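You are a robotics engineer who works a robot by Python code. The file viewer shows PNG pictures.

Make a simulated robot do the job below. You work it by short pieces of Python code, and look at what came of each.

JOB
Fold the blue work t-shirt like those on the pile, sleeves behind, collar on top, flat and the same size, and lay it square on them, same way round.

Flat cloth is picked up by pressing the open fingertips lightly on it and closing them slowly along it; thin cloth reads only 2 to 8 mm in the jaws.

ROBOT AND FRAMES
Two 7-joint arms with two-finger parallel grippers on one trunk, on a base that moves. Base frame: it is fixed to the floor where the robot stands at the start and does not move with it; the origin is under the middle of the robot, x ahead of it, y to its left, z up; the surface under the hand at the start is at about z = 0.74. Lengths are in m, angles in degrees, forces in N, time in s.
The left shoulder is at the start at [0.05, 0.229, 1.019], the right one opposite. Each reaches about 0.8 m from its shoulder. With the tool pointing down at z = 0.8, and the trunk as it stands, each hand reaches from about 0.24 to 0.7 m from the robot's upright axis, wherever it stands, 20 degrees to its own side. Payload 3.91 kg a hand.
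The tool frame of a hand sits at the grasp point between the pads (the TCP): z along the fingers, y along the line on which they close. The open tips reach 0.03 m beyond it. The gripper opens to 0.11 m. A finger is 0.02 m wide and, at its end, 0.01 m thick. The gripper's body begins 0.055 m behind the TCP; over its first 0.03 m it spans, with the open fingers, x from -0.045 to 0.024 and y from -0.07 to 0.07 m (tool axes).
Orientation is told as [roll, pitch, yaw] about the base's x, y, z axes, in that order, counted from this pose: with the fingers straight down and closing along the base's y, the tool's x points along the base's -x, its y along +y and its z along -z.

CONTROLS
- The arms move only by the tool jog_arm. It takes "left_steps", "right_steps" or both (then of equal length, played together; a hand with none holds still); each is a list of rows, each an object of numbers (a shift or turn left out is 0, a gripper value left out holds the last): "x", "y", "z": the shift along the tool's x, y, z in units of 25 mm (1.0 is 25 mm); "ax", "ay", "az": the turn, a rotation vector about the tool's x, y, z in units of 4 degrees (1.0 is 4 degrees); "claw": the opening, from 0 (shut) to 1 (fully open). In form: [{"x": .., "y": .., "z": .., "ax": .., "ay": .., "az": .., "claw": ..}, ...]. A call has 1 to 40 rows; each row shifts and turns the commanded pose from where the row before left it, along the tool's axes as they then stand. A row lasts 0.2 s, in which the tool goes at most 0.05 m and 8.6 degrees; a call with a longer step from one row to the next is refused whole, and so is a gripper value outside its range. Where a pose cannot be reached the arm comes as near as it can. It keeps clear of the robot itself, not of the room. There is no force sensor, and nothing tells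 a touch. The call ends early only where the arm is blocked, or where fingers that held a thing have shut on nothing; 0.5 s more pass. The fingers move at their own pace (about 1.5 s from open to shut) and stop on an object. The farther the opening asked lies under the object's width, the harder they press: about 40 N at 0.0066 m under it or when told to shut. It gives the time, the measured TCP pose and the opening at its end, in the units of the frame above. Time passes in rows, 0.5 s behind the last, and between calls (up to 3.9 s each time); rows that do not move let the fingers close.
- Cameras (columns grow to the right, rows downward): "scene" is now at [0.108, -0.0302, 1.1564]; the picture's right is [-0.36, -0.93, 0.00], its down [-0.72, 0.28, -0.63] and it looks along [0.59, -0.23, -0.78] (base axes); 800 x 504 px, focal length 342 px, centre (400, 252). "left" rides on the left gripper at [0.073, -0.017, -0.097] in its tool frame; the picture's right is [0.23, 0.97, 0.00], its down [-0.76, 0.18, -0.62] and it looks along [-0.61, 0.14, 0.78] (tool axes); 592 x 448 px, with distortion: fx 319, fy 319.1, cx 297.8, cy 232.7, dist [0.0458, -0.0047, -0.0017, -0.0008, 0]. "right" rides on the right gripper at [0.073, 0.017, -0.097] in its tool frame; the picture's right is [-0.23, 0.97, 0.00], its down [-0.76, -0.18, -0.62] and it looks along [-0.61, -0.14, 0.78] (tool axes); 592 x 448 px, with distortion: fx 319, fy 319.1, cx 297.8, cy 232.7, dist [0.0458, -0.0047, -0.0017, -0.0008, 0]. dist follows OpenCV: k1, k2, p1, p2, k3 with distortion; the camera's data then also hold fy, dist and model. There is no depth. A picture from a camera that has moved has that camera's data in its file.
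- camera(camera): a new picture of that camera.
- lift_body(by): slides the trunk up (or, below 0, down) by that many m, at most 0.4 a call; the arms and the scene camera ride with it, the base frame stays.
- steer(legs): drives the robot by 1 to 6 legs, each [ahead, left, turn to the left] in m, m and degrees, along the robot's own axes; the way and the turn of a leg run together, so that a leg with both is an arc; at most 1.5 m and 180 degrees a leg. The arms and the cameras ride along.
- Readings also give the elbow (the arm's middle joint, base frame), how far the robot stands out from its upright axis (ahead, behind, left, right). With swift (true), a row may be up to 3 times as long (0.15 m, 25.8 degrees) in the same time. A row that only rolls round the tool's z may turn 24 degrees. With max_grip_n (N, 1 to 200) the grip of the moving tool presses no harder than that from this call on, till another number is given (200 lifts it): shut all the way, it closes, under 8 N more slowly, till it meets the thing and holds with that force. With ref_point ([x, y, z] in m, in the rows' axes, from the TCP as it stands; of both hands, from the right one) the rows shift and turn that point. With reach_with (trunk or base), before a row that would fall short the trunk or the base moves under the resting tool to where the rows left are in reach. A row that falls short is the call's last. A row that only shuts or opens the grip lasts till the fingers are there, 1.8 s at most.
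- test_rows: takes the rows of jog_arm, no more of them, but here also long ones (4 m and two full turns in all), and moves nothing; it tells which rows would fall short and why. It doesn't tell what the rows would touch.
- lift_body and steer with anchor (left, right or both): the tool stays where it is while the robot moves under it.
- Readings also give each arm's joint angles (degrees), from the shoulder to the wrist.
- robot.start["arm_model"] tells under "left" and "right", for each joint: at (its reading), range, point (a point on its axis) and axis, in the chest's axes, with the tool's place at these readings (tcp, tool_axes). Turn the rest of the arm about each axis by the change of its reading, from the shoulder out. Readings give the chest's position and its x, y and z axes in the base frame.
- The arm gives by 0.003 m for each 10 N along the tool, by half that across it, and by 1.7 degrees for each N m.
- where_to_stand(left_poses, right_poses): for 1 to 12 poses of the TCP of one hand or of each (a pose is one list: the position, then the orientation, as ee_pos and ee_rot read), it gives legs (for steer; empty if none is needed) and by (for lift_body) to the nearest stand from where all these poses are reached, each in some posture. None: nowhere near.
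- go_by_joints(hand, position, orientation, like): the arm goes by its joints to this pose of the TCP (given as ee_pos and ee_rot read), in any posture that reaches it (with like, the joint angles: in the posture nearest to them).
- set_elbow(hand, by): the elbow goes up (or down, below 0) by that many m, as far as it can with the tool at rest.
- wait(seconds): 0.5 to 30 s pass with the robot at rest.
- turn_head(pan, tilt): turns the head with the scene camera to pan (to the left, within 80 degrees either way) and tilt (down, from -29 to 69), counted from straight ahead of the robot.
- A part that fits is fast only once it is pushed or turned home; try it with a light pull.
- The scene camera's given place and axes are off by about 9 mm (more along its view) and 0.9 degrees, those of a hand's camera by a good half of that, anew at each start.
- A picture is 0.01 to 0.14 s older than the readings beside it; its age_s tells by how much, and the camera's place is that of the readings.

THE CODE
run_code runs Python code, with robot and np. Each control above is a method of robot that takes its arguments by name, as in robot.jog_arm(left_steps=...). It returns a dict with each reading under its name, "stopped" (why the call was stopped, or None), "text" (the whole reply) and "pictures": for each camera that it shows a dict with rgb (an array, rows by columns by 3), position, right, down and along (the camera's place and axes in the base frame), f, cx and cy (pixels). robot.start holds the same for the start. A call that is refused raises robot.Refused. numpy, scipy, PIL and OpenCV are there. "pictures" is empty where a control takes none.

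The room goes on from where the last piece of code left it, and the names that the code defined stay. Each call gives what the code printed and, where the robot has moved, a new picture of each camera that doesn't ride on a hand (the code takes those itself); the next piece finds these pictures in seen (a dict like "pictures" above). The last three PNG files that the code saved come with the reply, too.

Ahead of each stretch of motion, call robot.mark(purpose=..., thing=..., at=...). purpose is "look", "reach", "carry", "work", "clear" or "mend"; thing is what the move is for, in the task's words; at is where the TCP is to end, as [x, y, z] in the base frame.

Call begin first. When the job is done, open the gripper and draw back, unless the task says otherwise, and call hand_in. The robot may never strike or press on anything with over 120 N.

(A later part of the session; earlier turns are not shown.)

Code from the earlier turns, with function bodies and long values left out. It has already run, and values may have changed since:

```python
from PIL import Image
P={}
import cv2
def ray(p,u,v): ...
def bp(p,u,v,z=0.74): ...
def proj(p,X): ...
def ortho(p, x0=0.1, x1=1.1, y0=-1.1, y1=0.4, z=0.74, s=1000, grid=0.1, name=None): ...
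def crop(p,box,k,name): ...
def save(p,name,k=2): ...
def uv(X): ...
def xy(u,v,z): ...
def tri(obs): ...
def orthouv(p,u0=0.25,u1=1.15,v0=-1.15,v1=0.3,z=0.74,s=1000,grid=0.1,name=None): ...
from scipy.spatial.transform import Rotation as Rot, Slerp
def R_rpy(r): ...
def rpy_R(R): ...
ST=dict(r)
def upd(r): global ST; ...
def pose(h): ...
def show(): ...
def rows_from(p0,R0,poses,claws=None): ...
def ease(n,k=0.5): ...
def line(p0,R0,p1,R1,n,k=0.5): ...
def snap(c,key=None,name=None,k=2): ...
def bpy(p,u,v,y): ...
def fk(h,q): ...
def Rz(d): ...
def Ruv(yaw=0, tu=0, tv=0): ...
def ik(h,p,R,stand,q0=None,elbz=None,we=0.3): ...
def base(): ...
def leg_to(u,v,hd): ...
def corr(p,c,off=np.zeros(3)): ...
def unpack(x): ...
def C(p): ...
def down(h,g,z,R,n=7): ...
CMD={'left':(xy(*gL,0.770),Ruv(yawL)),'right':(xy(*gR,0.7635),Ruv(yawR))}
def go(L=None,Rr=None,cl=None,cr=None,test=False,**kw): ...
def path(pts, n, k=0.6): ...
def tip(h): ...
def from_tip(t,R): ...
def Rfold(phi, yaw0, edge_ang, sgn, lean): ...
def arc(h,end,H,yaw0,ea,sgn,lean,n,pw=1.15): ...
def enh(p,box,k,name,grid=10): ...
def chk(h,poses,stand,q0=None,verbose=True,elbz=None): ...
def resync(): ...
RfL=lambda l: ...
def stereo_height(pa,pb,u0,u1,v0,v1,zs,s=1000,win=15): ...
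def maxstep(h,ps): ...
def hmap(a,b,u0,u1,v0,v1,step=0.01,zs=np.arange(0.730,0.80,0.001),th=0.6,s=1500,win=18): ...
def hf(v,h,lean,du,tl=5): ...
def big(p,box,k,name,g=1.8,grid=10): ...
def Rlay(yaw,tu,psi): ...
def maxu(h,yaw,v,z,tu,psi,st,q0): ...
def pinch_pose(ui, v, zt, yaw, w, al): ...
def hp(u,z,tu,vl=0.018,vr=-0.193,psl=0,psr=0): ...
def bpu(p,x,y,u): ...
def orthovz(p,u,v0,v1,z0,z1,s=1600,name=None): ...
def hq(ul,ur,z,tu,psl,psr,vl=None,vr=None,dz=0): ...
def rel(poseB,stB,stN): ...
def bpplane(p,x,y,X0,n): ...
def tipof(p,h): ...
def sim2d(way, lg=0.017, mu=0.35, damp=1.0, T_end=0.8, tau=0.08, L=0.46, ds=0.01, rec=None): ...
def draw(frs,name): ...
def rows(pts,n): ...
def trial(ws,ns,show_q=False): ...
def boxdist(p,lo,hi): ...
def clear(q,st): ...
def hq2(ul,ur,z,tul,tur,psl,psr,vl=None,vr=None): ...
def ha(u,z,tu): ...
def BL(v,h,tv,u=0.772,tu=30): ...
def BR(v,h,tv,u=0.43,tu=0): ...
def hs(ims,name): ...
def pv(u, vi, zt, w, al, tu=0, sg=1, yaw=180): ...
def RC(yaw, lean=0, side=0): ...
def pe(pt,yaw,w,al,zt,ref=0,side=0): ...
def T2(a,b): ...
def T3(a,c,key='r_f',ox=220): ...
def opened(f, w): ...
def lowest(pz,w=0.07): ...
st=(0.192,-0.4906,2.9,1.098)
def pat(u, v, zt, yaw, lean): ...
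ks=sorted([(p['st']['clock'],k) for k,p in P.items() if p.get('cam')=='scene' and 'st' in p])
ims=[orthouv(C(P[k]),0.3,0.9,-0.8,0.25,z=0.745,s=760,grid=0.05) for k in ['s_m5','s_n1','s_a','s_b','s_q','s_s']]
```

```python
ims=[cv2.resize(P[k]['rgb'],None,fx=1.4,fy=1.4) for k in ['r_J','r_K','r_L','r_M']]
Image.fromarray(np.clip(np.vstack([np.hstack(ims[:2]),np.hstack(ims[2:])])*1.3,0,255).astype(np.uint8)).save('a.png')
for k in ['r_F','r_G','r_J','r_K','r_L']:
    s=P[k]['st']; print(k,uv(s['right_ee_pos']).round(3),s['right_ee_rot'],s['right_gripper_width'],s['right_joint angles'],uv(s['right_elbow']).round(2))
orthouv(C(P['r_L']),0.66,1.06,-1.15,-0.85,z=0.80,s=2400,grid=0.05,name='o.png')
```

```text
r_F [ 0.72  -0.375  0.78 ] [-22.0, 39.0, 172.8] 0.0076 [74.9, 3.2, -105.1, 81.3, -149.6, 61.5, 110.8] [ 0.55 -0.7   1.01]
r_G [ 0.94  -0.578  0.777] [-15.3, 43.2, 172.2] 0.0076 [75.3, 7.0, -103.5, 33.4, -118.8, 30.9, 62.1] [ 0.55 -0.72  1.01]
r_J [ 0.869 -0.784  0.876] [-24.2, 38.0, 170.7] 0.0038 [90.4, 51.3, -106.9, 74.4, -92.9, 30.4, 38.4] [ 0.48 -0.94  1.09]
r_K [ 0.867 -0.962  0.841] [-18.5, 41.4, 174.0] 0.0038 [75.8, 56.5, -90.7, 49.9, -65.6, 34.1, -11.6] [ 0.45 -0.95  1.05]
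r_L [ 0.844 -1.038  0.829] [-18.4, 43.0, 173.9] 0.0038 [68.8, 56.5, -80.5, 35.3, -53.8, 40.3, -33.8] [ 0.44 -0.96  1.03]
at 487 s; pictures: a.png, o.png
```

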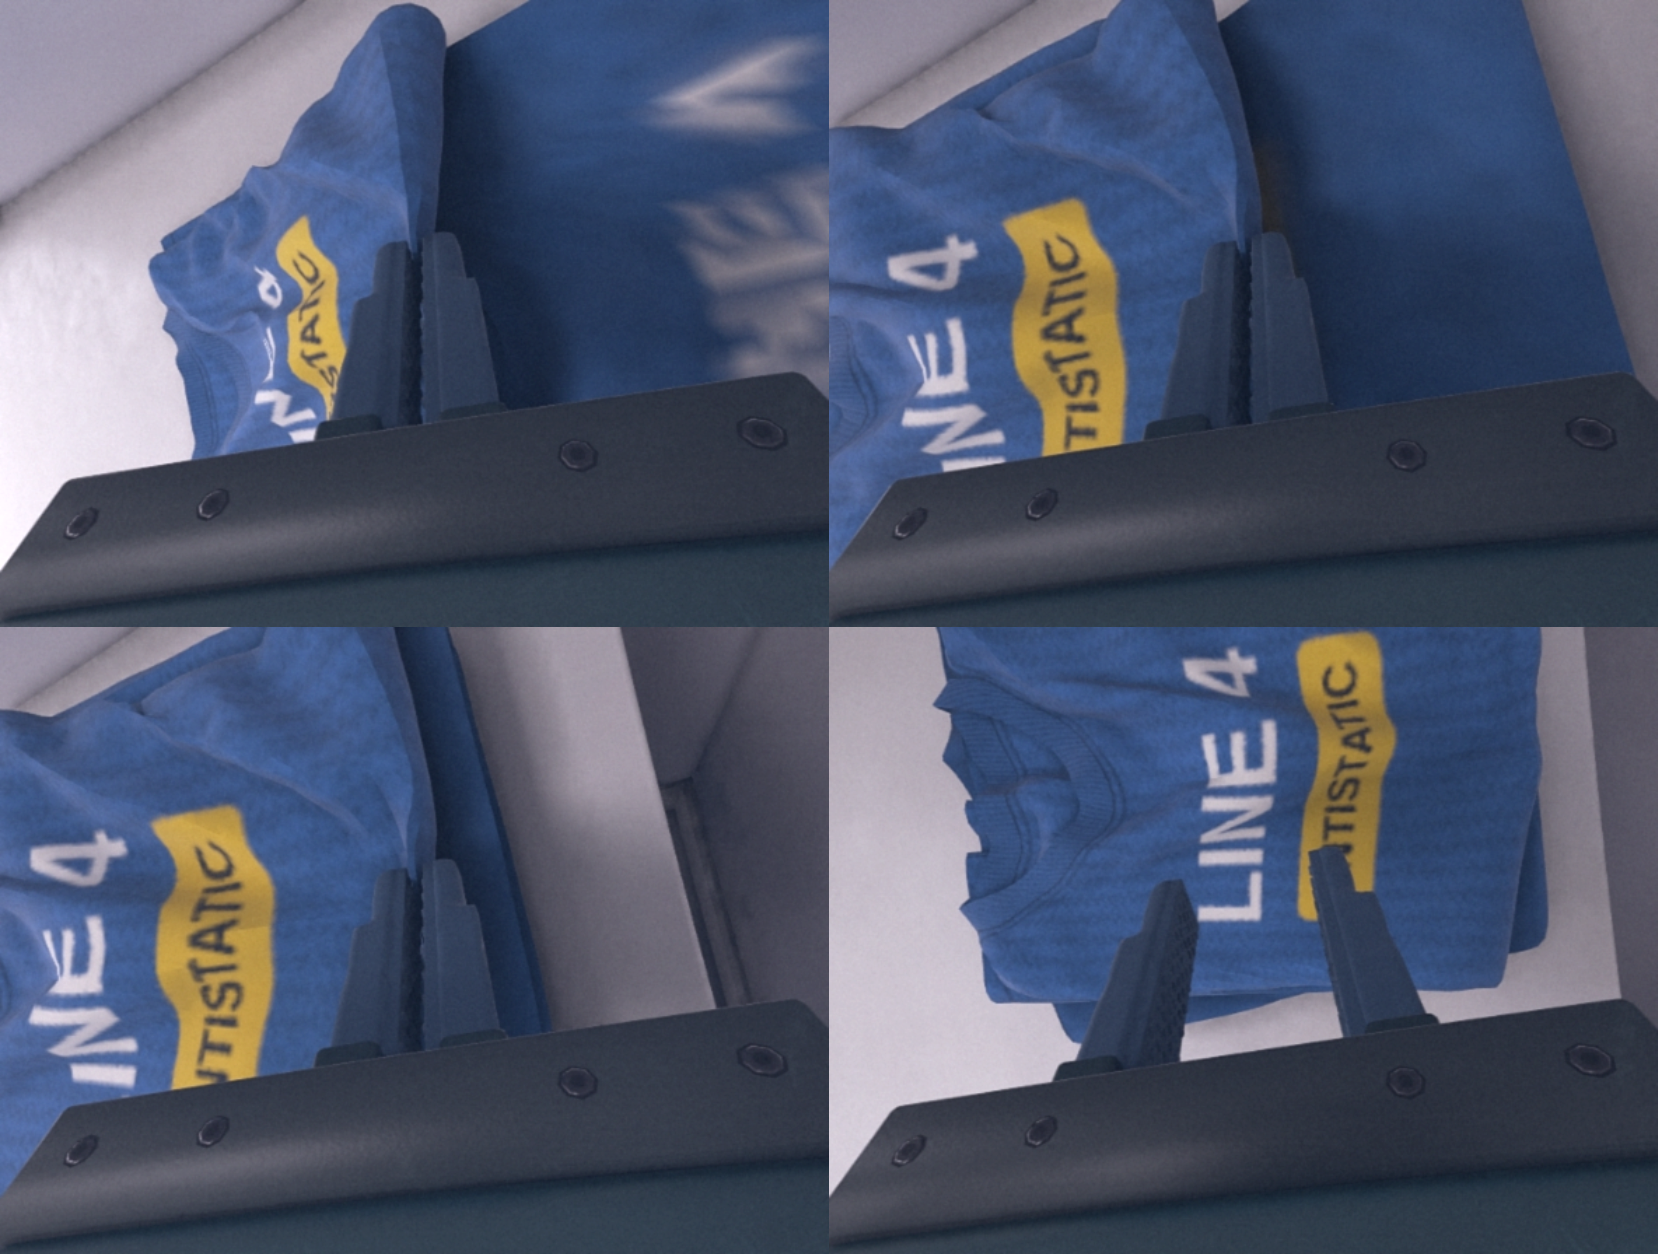

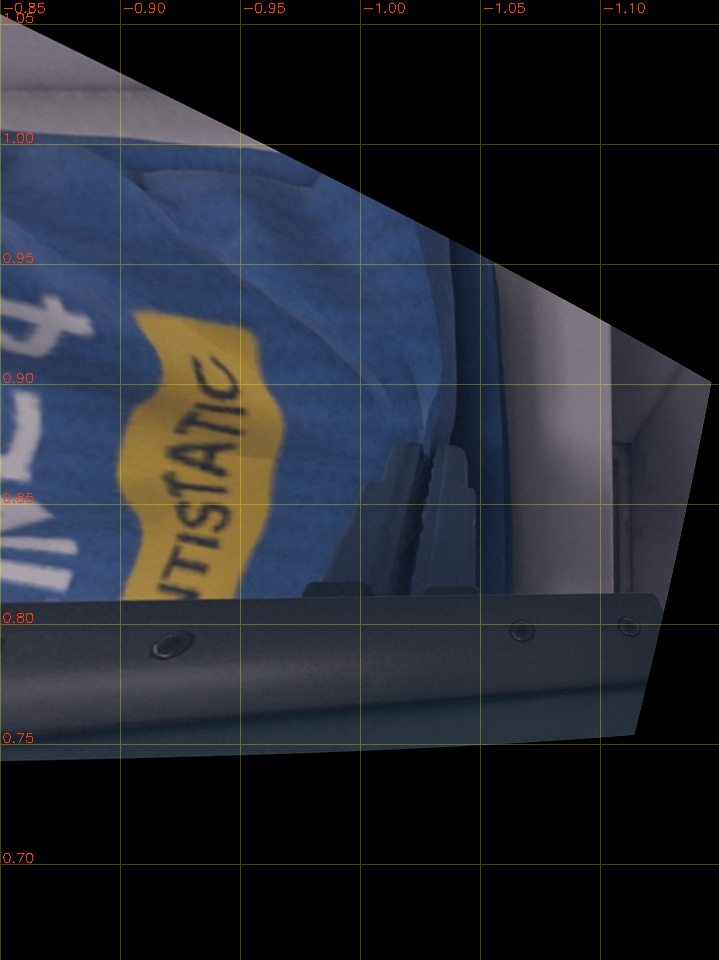

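```python
big(P['r_n11'],(120,90,260,260),7,'a.png',g=1.8)
big(P['s_n11'],(460,155,530,260),10,'s.png',g=1.7,grid=5)
X,e=tri([(C(P['r_n11']),286/2,413/2),(C(P['r_n7']),209/2,511/2),(C(P['r_n5']),99/2,370/2)]); print(uv(X).round(3),e)
for al,tu,yaw in [(15,35,180),(25,35,180),(30,30,180),(25,40,170),(35,35,170),(25,35,160)]:
    ps=[pv(0.932,-0.738,0.795,0.045,al,tu,1,yaw),pv(0.932,-0.738,0.797,0.0,al,tu,1,yaw),pv(0.932,-0.68,0.81,0.0,al,tu,1,yaw)]
    print(al,tu,yaw,lowest(ps[0]),lowest(ps[1])); chk('right',ps,st)
```

```text
[ 0.934 -0.721  0.81 ] [array([-0.5,  2.2]), array([ 1.2, -0.7]), array([-0.8, -2.2])]
15 35 180 [ 0.846 -0.637  0.832] [ 0.846 -0.659  0.828]
right [ 0.915 -0.71   0.832] [  86.   22. -108.   52. -118.   53.   44.] 0.0 0.0 [ 0.55 -0.8   1.07]
right [ 0.915 -0.732  0.828] [  85.   25. -108.   52. -118.   52.   43.] 0.0 0.0 [ 0.55 -0.81  1.07]
right [ 0.915 -0.674  0.841] [  86.   18. -107.   51. -118.   56.   46.] 0.0 0.0 [ 0.56 -0.78  1.07]
25 35 180 [ 0.846 -0.636  0.823] [ 0.846 -0.656  0.816]
right [ 0.915 -0.707  0.835] [  86.   18. -111.   50. -123.   59.   45.] 0.0 0.0 [ 0.56 -0.78  1.07]
right [ 0.915 -0.728  0.828] [  86.   20. -112.   50. -123.   57.   45.] 0.0 0.0 [ 0.55 -0.79  1.07]
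right [ 0.915 -0.67   0.841] [  86.   13. -109.   47. -124.   62.   46.] 0.0 0.0 [ 0.56 -0.75  1.07]
30 30 180 [ 0.851 -0.632  0.824] [ 0.851 -0.652  0.815]
right [ 0.917 -0.706  0.837] [  86.   12. -112.   39. -118.   63.   38.] 0.0 0.0 [ 0.56 -0.75  1.07]
right [ 0.917 -0.725  0.828] [  85.   14. -113.   40. -119.   62.   38.] 0.0 0.0 [ 0.56 -0.76  1.06]
right [ 0.917 -0.667  0.841] [  85.    6. -112.   34. -118.   65.   38.] 0.0 0.0 [ 0.56 -0.71  1.06]
25 40 170 [ 0.853 -0.629  0.822] [ 0.853 -0.65   0.814]
right [ 0.913 -0.708  0.835] [  85.   22. -110.   56. -131.   57.   61.] 0.0 0.0 [ 0.55 -0.8   1.07]
right [ 0.913 -0.728  0.827] [  85.   24. -110.   56. -132.   55.   60.] 0.0 0.0 [ 0.55 -0.81  1.06]
right [ 0.913 -0.67   0.84 ] [  85.   17. -109.   54. -131.   60.   62.] 0.0 0.0 [ 0.56 -0.77  1.07]
35 35 170 [ 0.857 -0.627  0.816] [ 0.857 -0.646  0.805]
right [ 0.915 -0.705  0.838] [  86.   14. -114.   46. -127.   64.   54.] 0.0 0.0 [ 0.56 -0.76  1.07]
right [ 0.915 -0.724  0.827] [  85.   15. -114.   46. -128.   62.   54.] 0.0 0.0 [ 0.56 -0.77  1.06]
right [ 0.915 -0.666  0.84 ] [  84.    8. -110.   42. -129.   67.   53.] 0.0 0.0 [ 0.56 -0.73  1.06]
25 35 160 [ 0.868 -0.619  0.832] [ 0.868 -0.639  0.825]
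right [ 0.915 -0.707  0.835] [  85.   18. -109.   50. -124.   59.   65.] 0.0 0.0 [ 0.56 -0.78  1.07]
right [ 0.915 -0.728  0.828] [  85.   21. -109.   50. -125.   58.   64.] 0.0 0.0 [ 0.55 -0.79  1.06]
right [ 0.915 -0.67   0.841] [  85.   13. -108.   47. -124.   62.   65.] 0.0 0.0 [ 0.56 -0.76  1.07]
at 487 s; pictures: a.png, s.png
```

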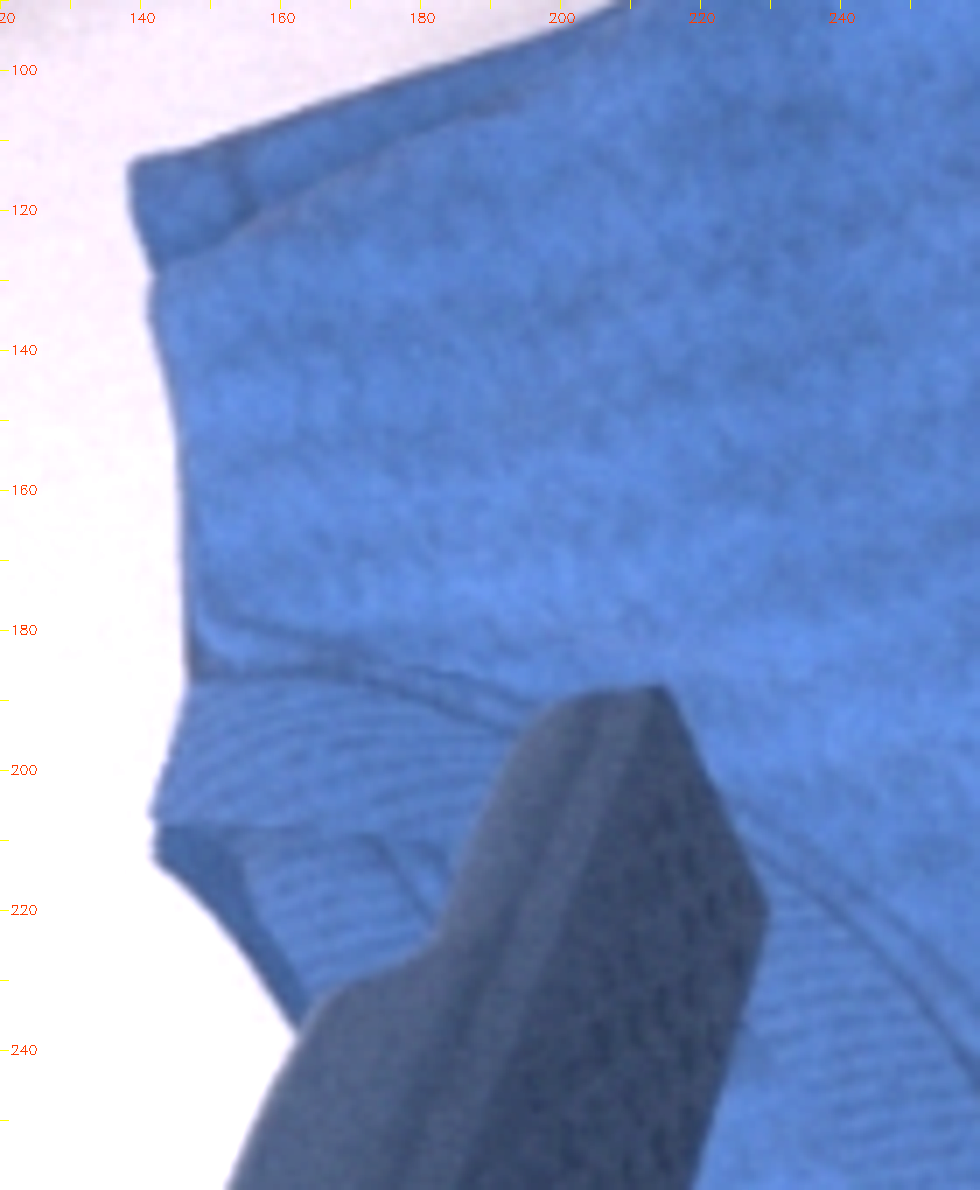

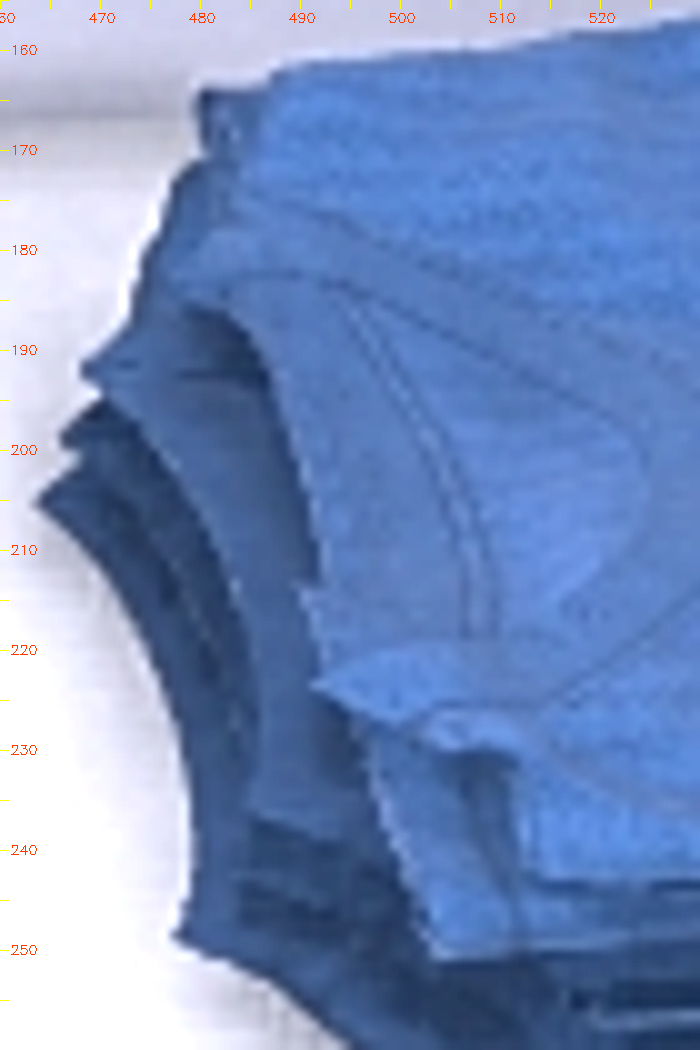

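```python
d1=pv(0.936,-0.741,0.835,0.045,25,35,1,175)
dm=(0.45*CMD['right'][0]+0.55*d1[0]+np.array([0,0,0.015]),Slerp([0,1],Rot.from_matrix(np.array([CMD['right'][1],d1[1]])))(0.6).as_matrix())
PR=path([CMD['right'],dm,d1],11)
print(robot.test_rows(right_steps=rows_from(*CMD['right'],PR))['text'][:300],maxstep('right',PR),[lowest(p)[2] for p in PR])
robot.mark(purpose='reach',thing='collar of the blue t-shirt',at=[float(x) for x in d1[0]])
r=go(None,PR,None,0.045/0.11)
b=snap('right','r_p1','r.png',2)
a=snap('scene','s_p1')
orthouv(C(b),0.78,1.06,-0.90,-0.62,z=0.805,s=3200,grid=0.02,name='o.png')
```

```text
every row is in reach (np.float64(0.0213), np.float64(3.0)) [np.float64(0.957), np.float64(0.953), np.float64(0.947), np.float64(0.939), np.float64(0.929), np.float64(0.918), np.float64(0.907), np.float64(0.894), np.float64(0.882), np.float64(0.872), np.float64(0.865)]
left uv [0.5794 0.0301 0.9604] rot [-0.2, 0.1, -172.8] w 0.0389 q [86.2, 80.5, -76.1, 90.8, -90.7, 100.1, 7.3] elb [0.284 0.046 1.098]
right uv [ 0.9187 -0.7092  0.8747] rot [26.5, 33.7, -161.9] w 0.0451 q [89.2, 20.0, -107.7, 51.8, -122.1, 62.3, 46.9] elb [ 0.556 -0.79   1.088]
t 489.2 base uv [ 0.1922 -0.4906] head 9.9 chest [ 0.1919 -0.4916  1.0978] out [0.74, 0.3, 0.58, 0.39] stopped None
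right meas-cmd [-0.0001  0.0011 -0.0006] 0.3
at 489 s; pictures: scene, r.png, o.png
```

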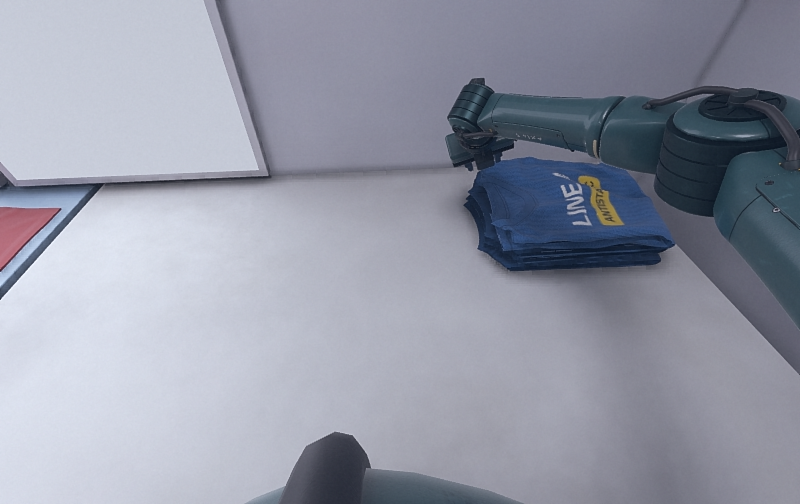

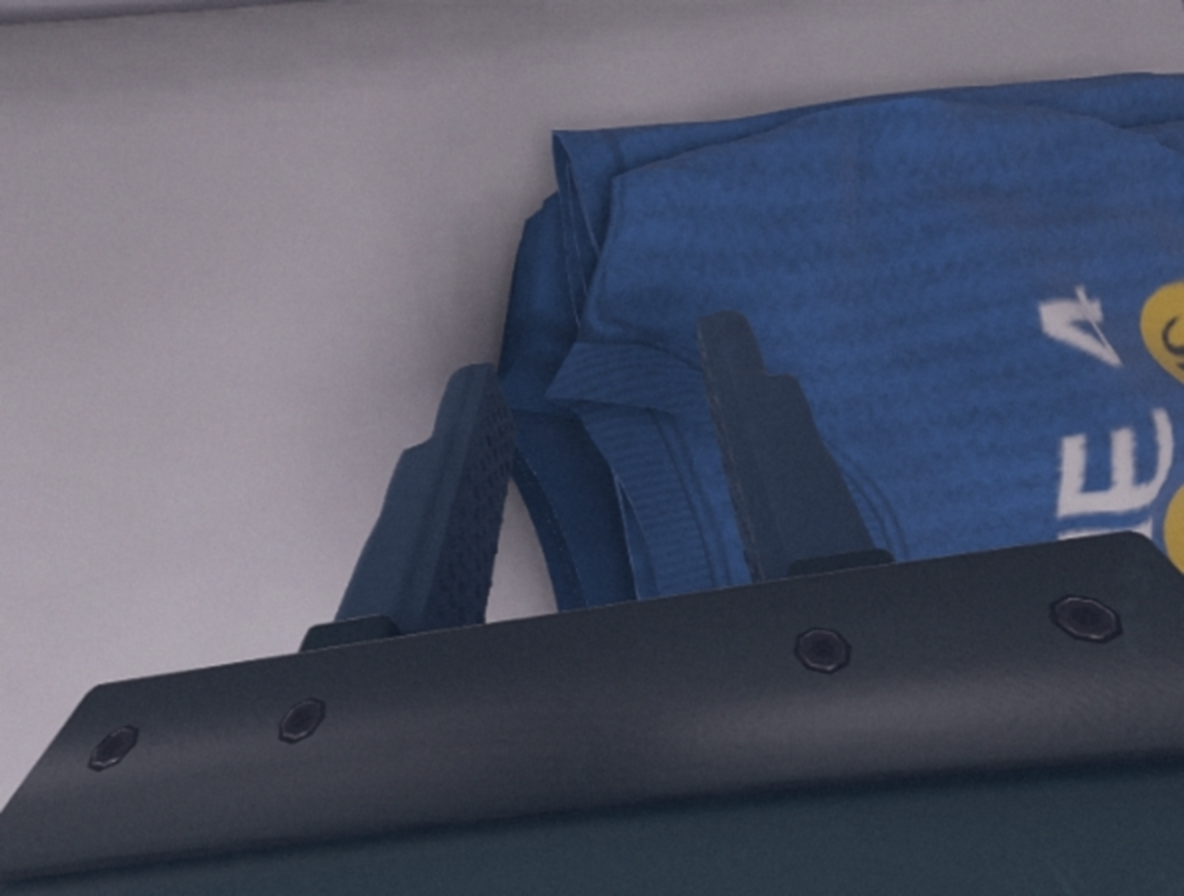

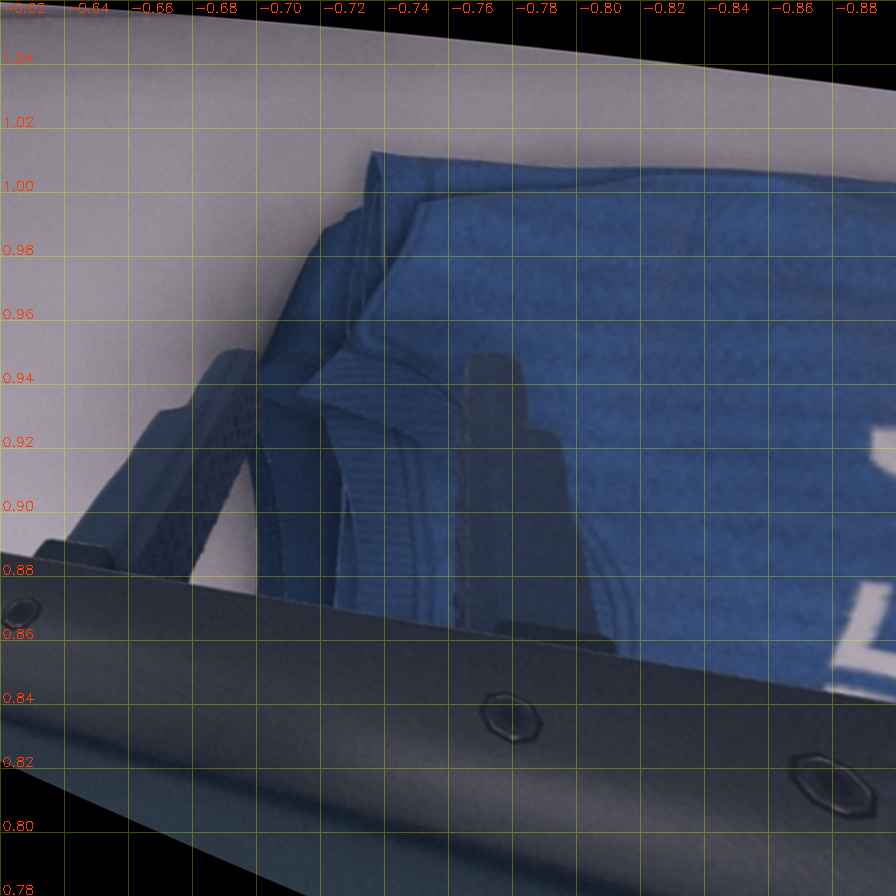

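```python
for nm,o in [('neck tip',[(C(P['r_n11']),141.5,206),(C(P['r_p1']),546/2,397/2)]),('neck tip s',[(C(P['s_p1']),476.5,183.5),(C(P['r_p1']),546/2,397/2)]),
             ('hem corner',[(C(P['r_n11']),138.5,113),(C(P['r_p1']),553/2,130/2)]),('shoulder',[(C(P['r_n11']),141.5,131),(C(P['r_p1']),614/2,179/2)]),
             ('rib/shoulder',[(C(P['r_n11']),146.5,188),(C(P['r_p1']),578/2,341/2)])]:
    X,e=tri(o); print(nm,uv(X).round(4),e)
big(P['r_p1'],(230,50,360,300),4,'a.png',g=2.0)
```

```text
neck tip [ 0.9382 -0.7146  0.7999] [array([0.3, 1.3]), array([-0. , -1.9])]
neck tip s [ 0.9366 -0.7156  0.8007] [array([-0.7,  0. ]), array([ 2.4, -0. ])]
hem corner [ 1.0174 -0.739   0.7975] [array([0.5, 1.1]), array([-0.1, -1.7])]
shoulder [ 0.9917 -0.7469  0.8172] [array([0.5, 1. ]), array([-0. , -1.6])]
rib/shoulder [ 0.951  -0.7275  0.8046] [array([0.1, 0.4]), array([-0. , -0.5])]
at 489 s; pictures: a.png
```

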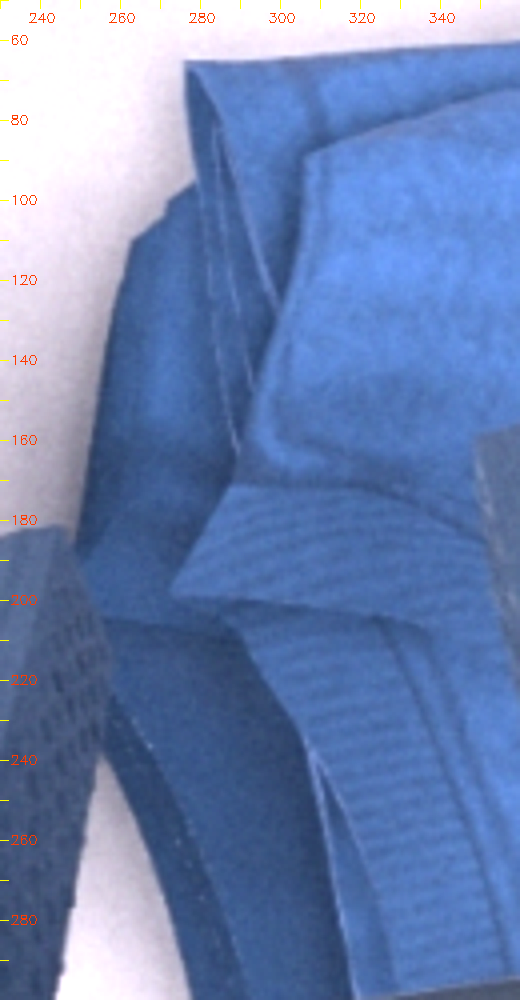

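```python
uF,vF=0.943,-0.732
d2=pv(uF,vF,0.789,0.040,25,32,1,178)
PR=line(*CMD['right'],*d2,6)
print(robot.test_rows(right_steps=rows_from(*CMD['right'],PR))['text'][:300],lowest(d2))
robot.mark(purpose='reach',thing='collar of the blue t-shirt',at=[float(x) for x in d2[0]])
r=go(None,PR,None,0.040/0.11)
b=snap('right','r_p2','r.png',2)
```

```text
every row is in reach [ 0.862 -0.628  0.82 ]
left uv [0.5793 0.0301 0.9604] rot [-0.2, 0.1, -172.8] w 0.0389 q [86.2, 80.5, -76.1, 90.8, -90.7, 100.1, 7.3] elb [0.284 0.046 1.098]
right uv [ 0.9269 -0.7025  0.8282] rot [27.9, 29.5, -160.2] w 0.0402 q [83.2, 12.2, -107.3, 36.9, -119.6, 59.2, 38.9] elb [ 0.561 -0.748  1.056]
t 490.8 base uv [ 0.1922 -0.4906] head 9.9 chest [ 0.1918 -0.4915  1.0978] out [0.75, 0.3, 0.58, 0.35] stopped None
right meas-cmd [-0.0002  0.0006 -0.0005] 0.2
at 491 s; pictures: scene, r.png
```

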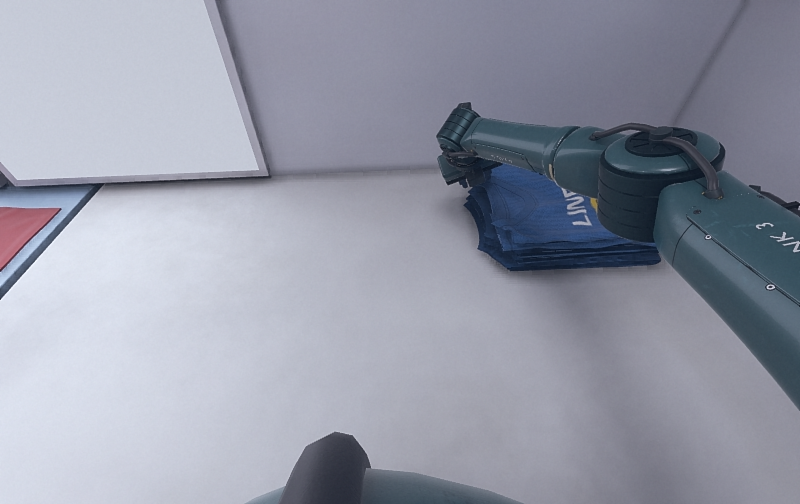

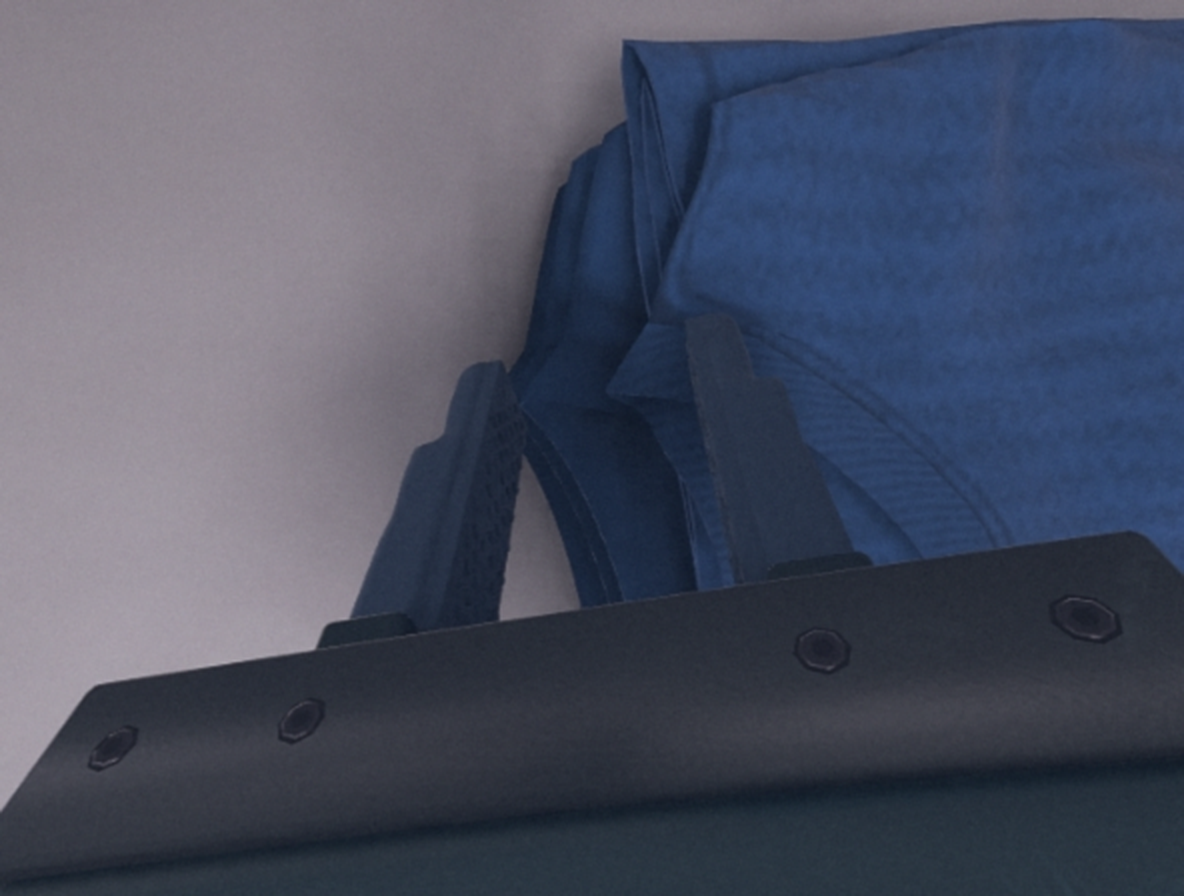

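```python
ws=[0.040,0.033,0.026,0.019,0.016]
PR=[pv(uF,vF-0.001,0.788,w,25,32,1,178) for w in ws]
cr=[0.040/0.11,0.033/0.11,0.026/0.11,0.019/0.11,0.016/0.11]
r=go(None,PR,None,cr)
b=snap('right','r_p3','r.png',2)
```

```text
left uv [0.5791 0.0304 0.9602] rot [-0.2, 0.1, -172.7] w 0.0389 q [86.2, 80.5, -76.1, 90.8, -90.7, 100.1, 7.3] elb [0.284 0.046 1.098]
right uv [ 0.9268 -0.7131  0.8234] rot [27.6, 30.0, -160.1] w 0.0159 q [82.9, 13.9, -107.4, 38.0, -120.0, 57.8, 39.1] elb [ 0.559 -0.757  1.054]
t 492.2 base uv [ 0.1922 -0.4906] head 9.9 chest [ 0.1917 -0.4912  1.0978] out [0.75, 0.3, 0.58, 0.35] stopped None
right meas-cmd [-0.0003  0.0019  0.0008] 0.5
at 492 s; pictures: scene, r.png
```

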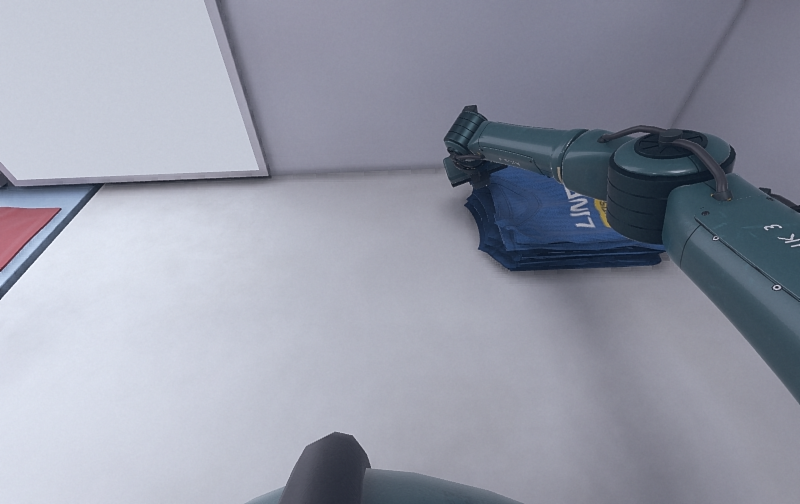

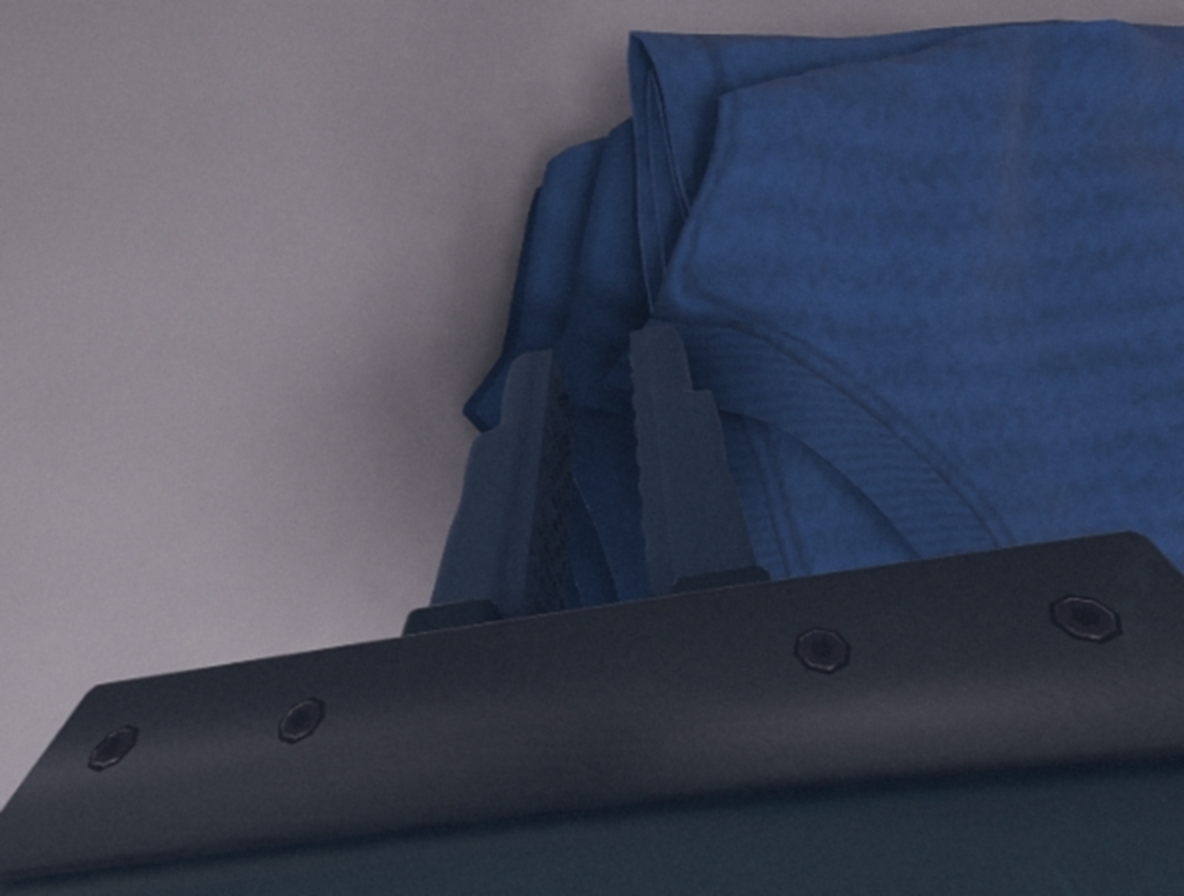

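```python
p,R=pose('right'); w=ST['right_gripper_width']
for sy in(1,-1):
    for sx in (0.01,-0.01):
        X=p+R@np.array([sx,sy*w/2,0.03]); print(sy,sx,uv(X).round(4),proj(C(P['r_p3']),X).round(1)*2)
for z in (0.79,0.795,0.80): print(z,uv(bp(C(P['r_p3']),611/2,385/2,z)).round(4),uv(bp(C(P['r_p2']),606/2,394/2,z)).round(4),uv(bp(C(P['r_p1']),546/2,397/2,z)).round(4))
X,e=tri([(C(P['r_p1']),546/2,397/2),(C(P['r_p2']),606/2,394/2),(C(P['r_n11']),141.5,206)]); print(uv(X).round(4),e)
big(P['r_p3'],(240,130,380,260),8,'a.png',g=2.6)
```

```text
1 0.01 [ 0.9511 -0.729   0.8086] [628.2 320.2]
1 -0.01 [ 0.9342 -0.7329  0.7986] [645.8 396.8]
-1 0.01 [ 0.9515 -0.7144  0.8022] [557.6 336. ]
-1 -0.01 [ 0.9346 -0.7183  0.7922] [580.4 410. ]
0.79 [ 0.9389 -0.7278  0.79  ] [ 0.9369 -0.7172  0.79  ] [ 0.9379 -0.7161  0.79  ]
0.795 [ 0.9388 -0.7262  0.795 ] [ 0.9368 -0.7157  0.795 ] [ 0.9375 -0.7152  0.795 ]
0.8 [ 0.9386 -0.7247  0.8   ] [ 0.9368 -0.7141  0.8   ] [ 0.9371 -0.7143  0.8   ]
[ 0.9377 -0.7144  0.7999] [array([-0. , -1.1]), array([ 0.2, -2.1]), array([0.3, 1.9])]
at 492 s; pictures: a.png
```

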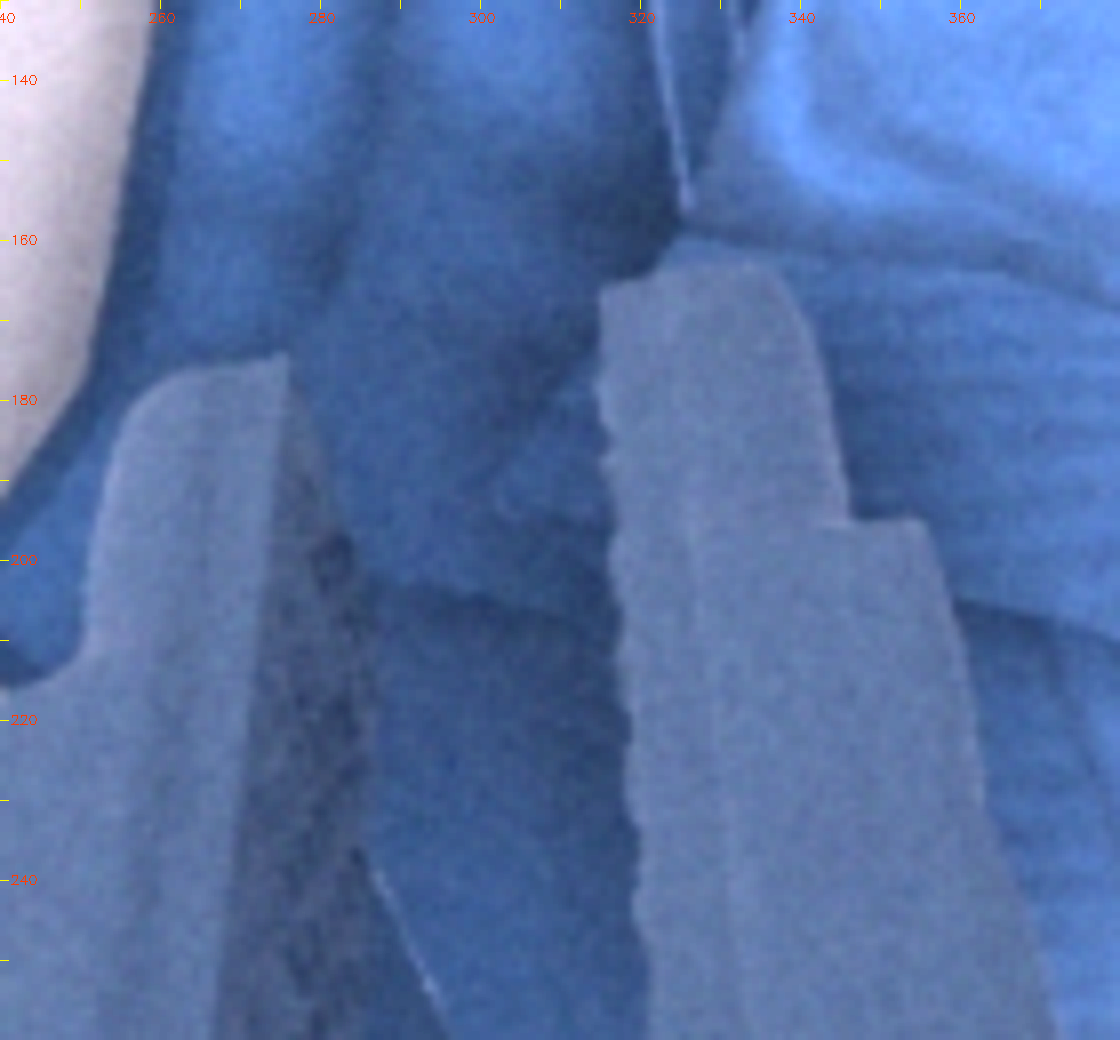

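```python
a=snap('scene','s_p3'); b=snap('right','r_p3b')
show()
i1=orthouv(C(P['r_p2']),0.86,1.04,-0.86,-0.66,z=0.803,s=3600,grid=0.02)
i2=orthouv(C(b),0.86,1.04,-0.86,-0.66,z=0.803,s=3600,grid=0.02)
Image.fromarray(np.clip(np.hstack([i1,i2])*1.6,0,255).astype(np.uint8)).save('o.png')
big(a,(450,140,700,290),5,'s.png',g=1.6)
big(P['s_p1'],(450,140,700,290),5,'s0.png',g=1.6)
```

```text
left uv [0.5791 0.0304 0.9602] rot [-0.2, 0.1, -172.7] w 0.0389 q [86.2, 80.5, -76.1, 90.8, -90.7, 100.1, 7.3] elb [0.284 0.046 1.098]
right uv [ 0.9268 -0.7131  0.8234] rot [27.6, 30.0, -160.1] w 0.0159 q [82.9, 13.9, -107.4, 38.0, -120.0, 57.8, 39.1] elb [ 0.559 -0.757  1.054]
t 492.2 base uv [ 0.1922 -0.4906] head 9.9 chest [ 0.1917 -0.4912  1.0978] out [0.75, 0.3, 0.58, 0.35] stopped None
at 492 s; pictures: o.png, s.png, s0.png
```

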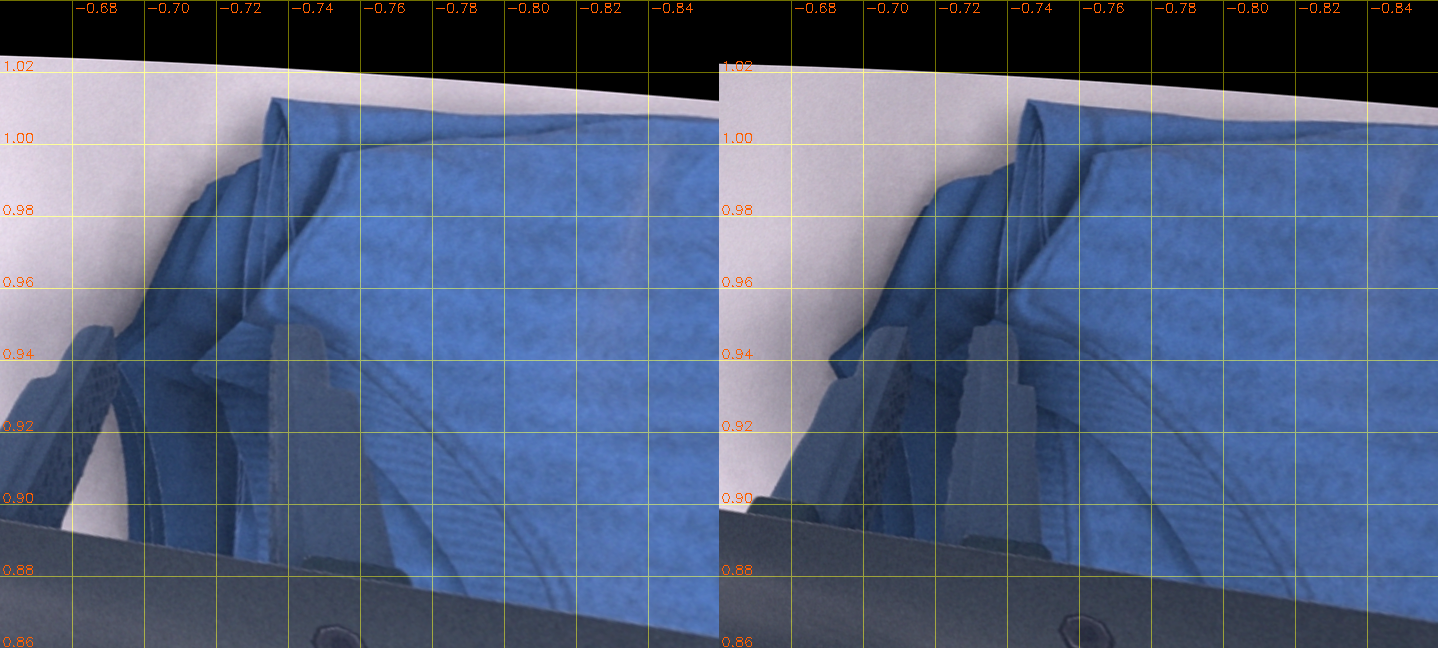

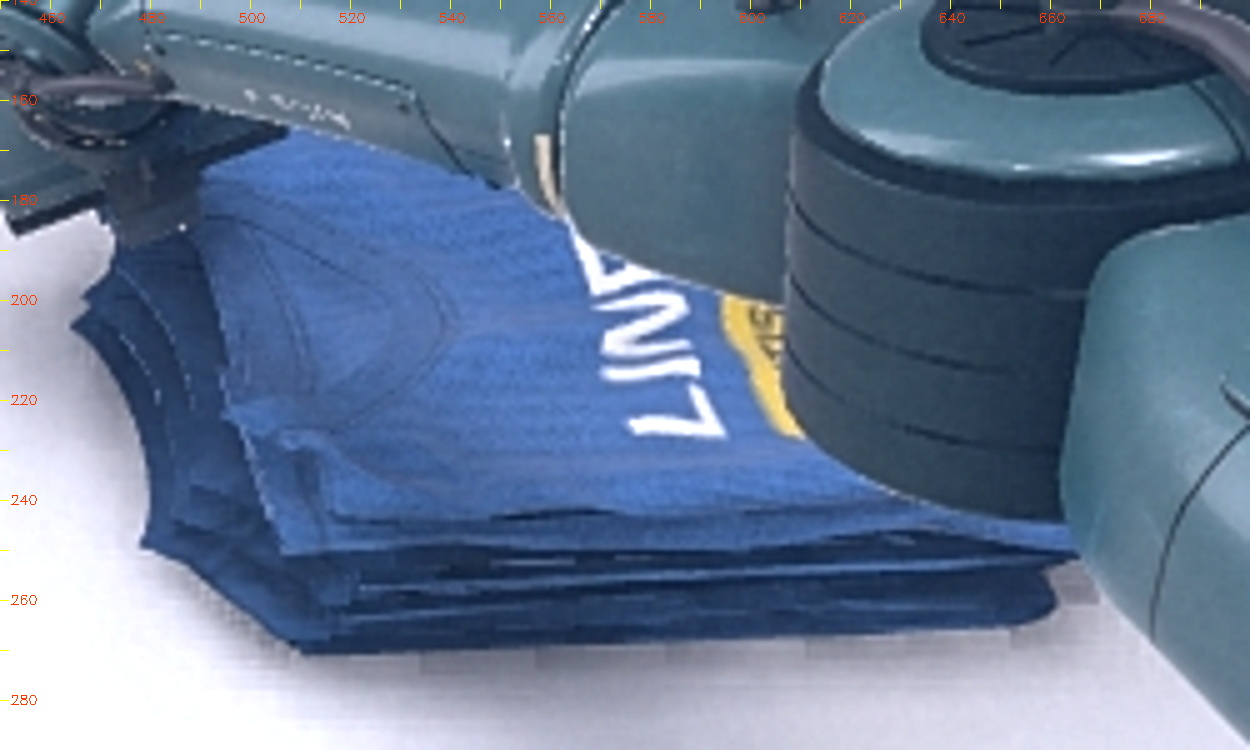

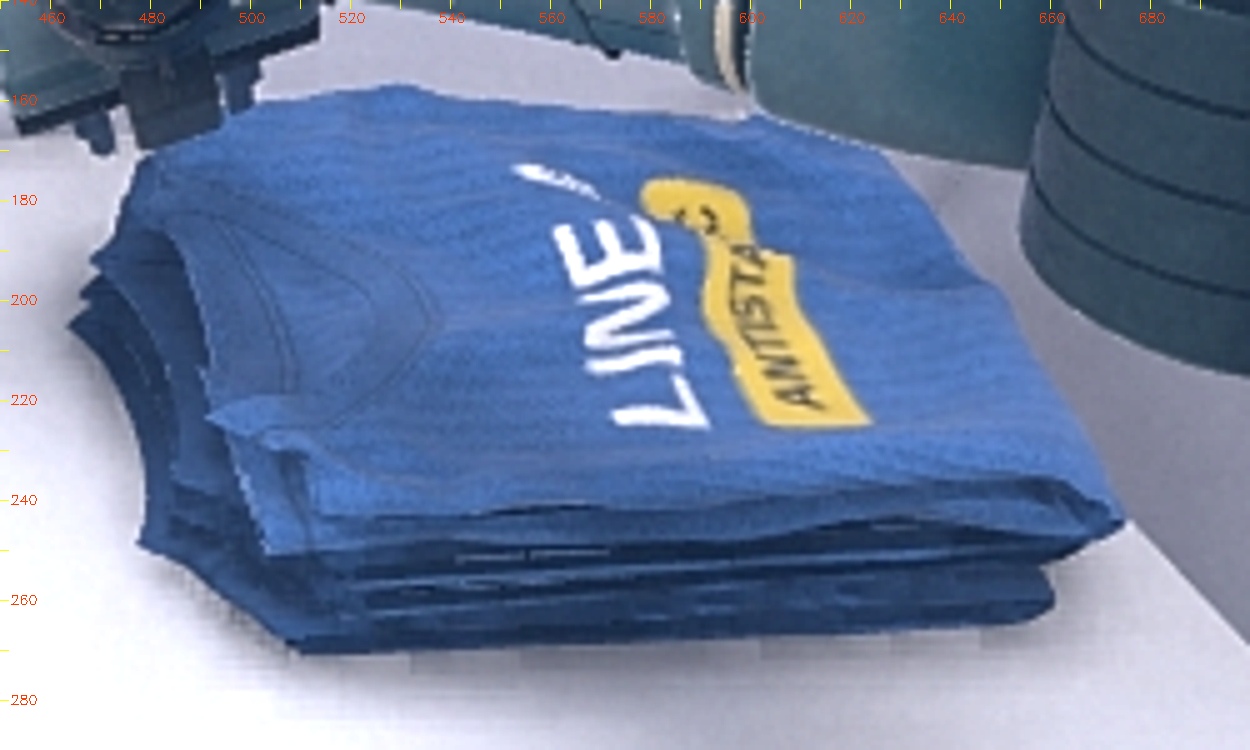

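```python
uF,vF=0.944,-0.741
e1=pv(0.943,-0.731,0.803,0.016,24,32,1,178)
e2=pv(uF,vF,0.813,0.028,14,29,1,178)
e3=pv(uF,vF,0.796,0.028,12,29,1,178)
PR=path([CMD['right'],e1,e2],6,k=0.3)+line(*e2,*e3,4)
print(robot.test_rows(right_steps=rows_from(*CMD['right'],PR))['text'][:300],maxstep('right',PR))
chk('right',[e2,e3],st)
robot.mark(purpose='mend',thing='collar of the blue t-shirt',at=[float(x) for x in e3[0]])
r=go(None,PR,None,[0.016/0.11,0.016/0.11,0.022/0.11]+[0.028/0.11]*7)
b=snap('right','r_p4','r.png',2)
orthouv(C(b),0.86,1.04,-0.86,-0.66,z=0.80,s=4200,grid=0.02,name='o.png')
p,R=pose('right'); w=ST['right_gripper_width']
for sy in(1,-1):
    for sx in (0.01,-0.01):
        X=p+R@np.array([sx,sy*w/2,0.03]); print(sy,sx,uv(X).round(4),proj(C(b),X).round(1)*2)
```

```text
every row is in reach (np.float64(0.0067), np.float64(3.2))
right [ 0.929 -0.721  0.848] [  84.   17. -100.   37. -110.   58.   31.] 0.0 0.0 [ 0.56 -0.77  1.07]
right [ 0.929 -0.722  0.831] [  83.   17.  -99.   35. -109.   56.   30.] 0.0 0.0 [ 0.56 -0.77  1.06]
left uv [0.5794 0.0302 0.9603] rot [-0.2, 0.1, -172.7] w 0.0389 q [86.2, 80.5, -76.1, 90.8, -90.7, 100.1, 7.3] elb [0.284 0.046 1.098]
right uv [ 0.9296 -0.7208  0.8305] rot [12.8, 29.0, -168.4] w 0.0281 q [82.7, 17.5, -99.6, 36.1, -109.6, 55.7, 30.6] elb [ 0.557 -0.776  1.056]
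t 494.7 base uv [ 0.1922 -0.4906] head 9.9 chest [ 0.1919 -0.4915  1.0978] out [0.76, 0.3, 0.58, 0.37] stopped None
right meas-cmd [ 0.0001  0.0011 -0.0001] 0.3
1 0.01 [ 0.9526 -0.7393  0.8125] [654.6 313.8]
1 -0.01 [ 0.9351 -0.7407  0.8028] [670.  391.6]
-1 0.01 [ 0.9534 -0.7118  0.807 ] [529.2 341.4]
-1 -0.01 [ 0.9359 -0.7132  0.7973] [554.4 414.8]
at 495 s; pictures: scene, r.png, o.png
```

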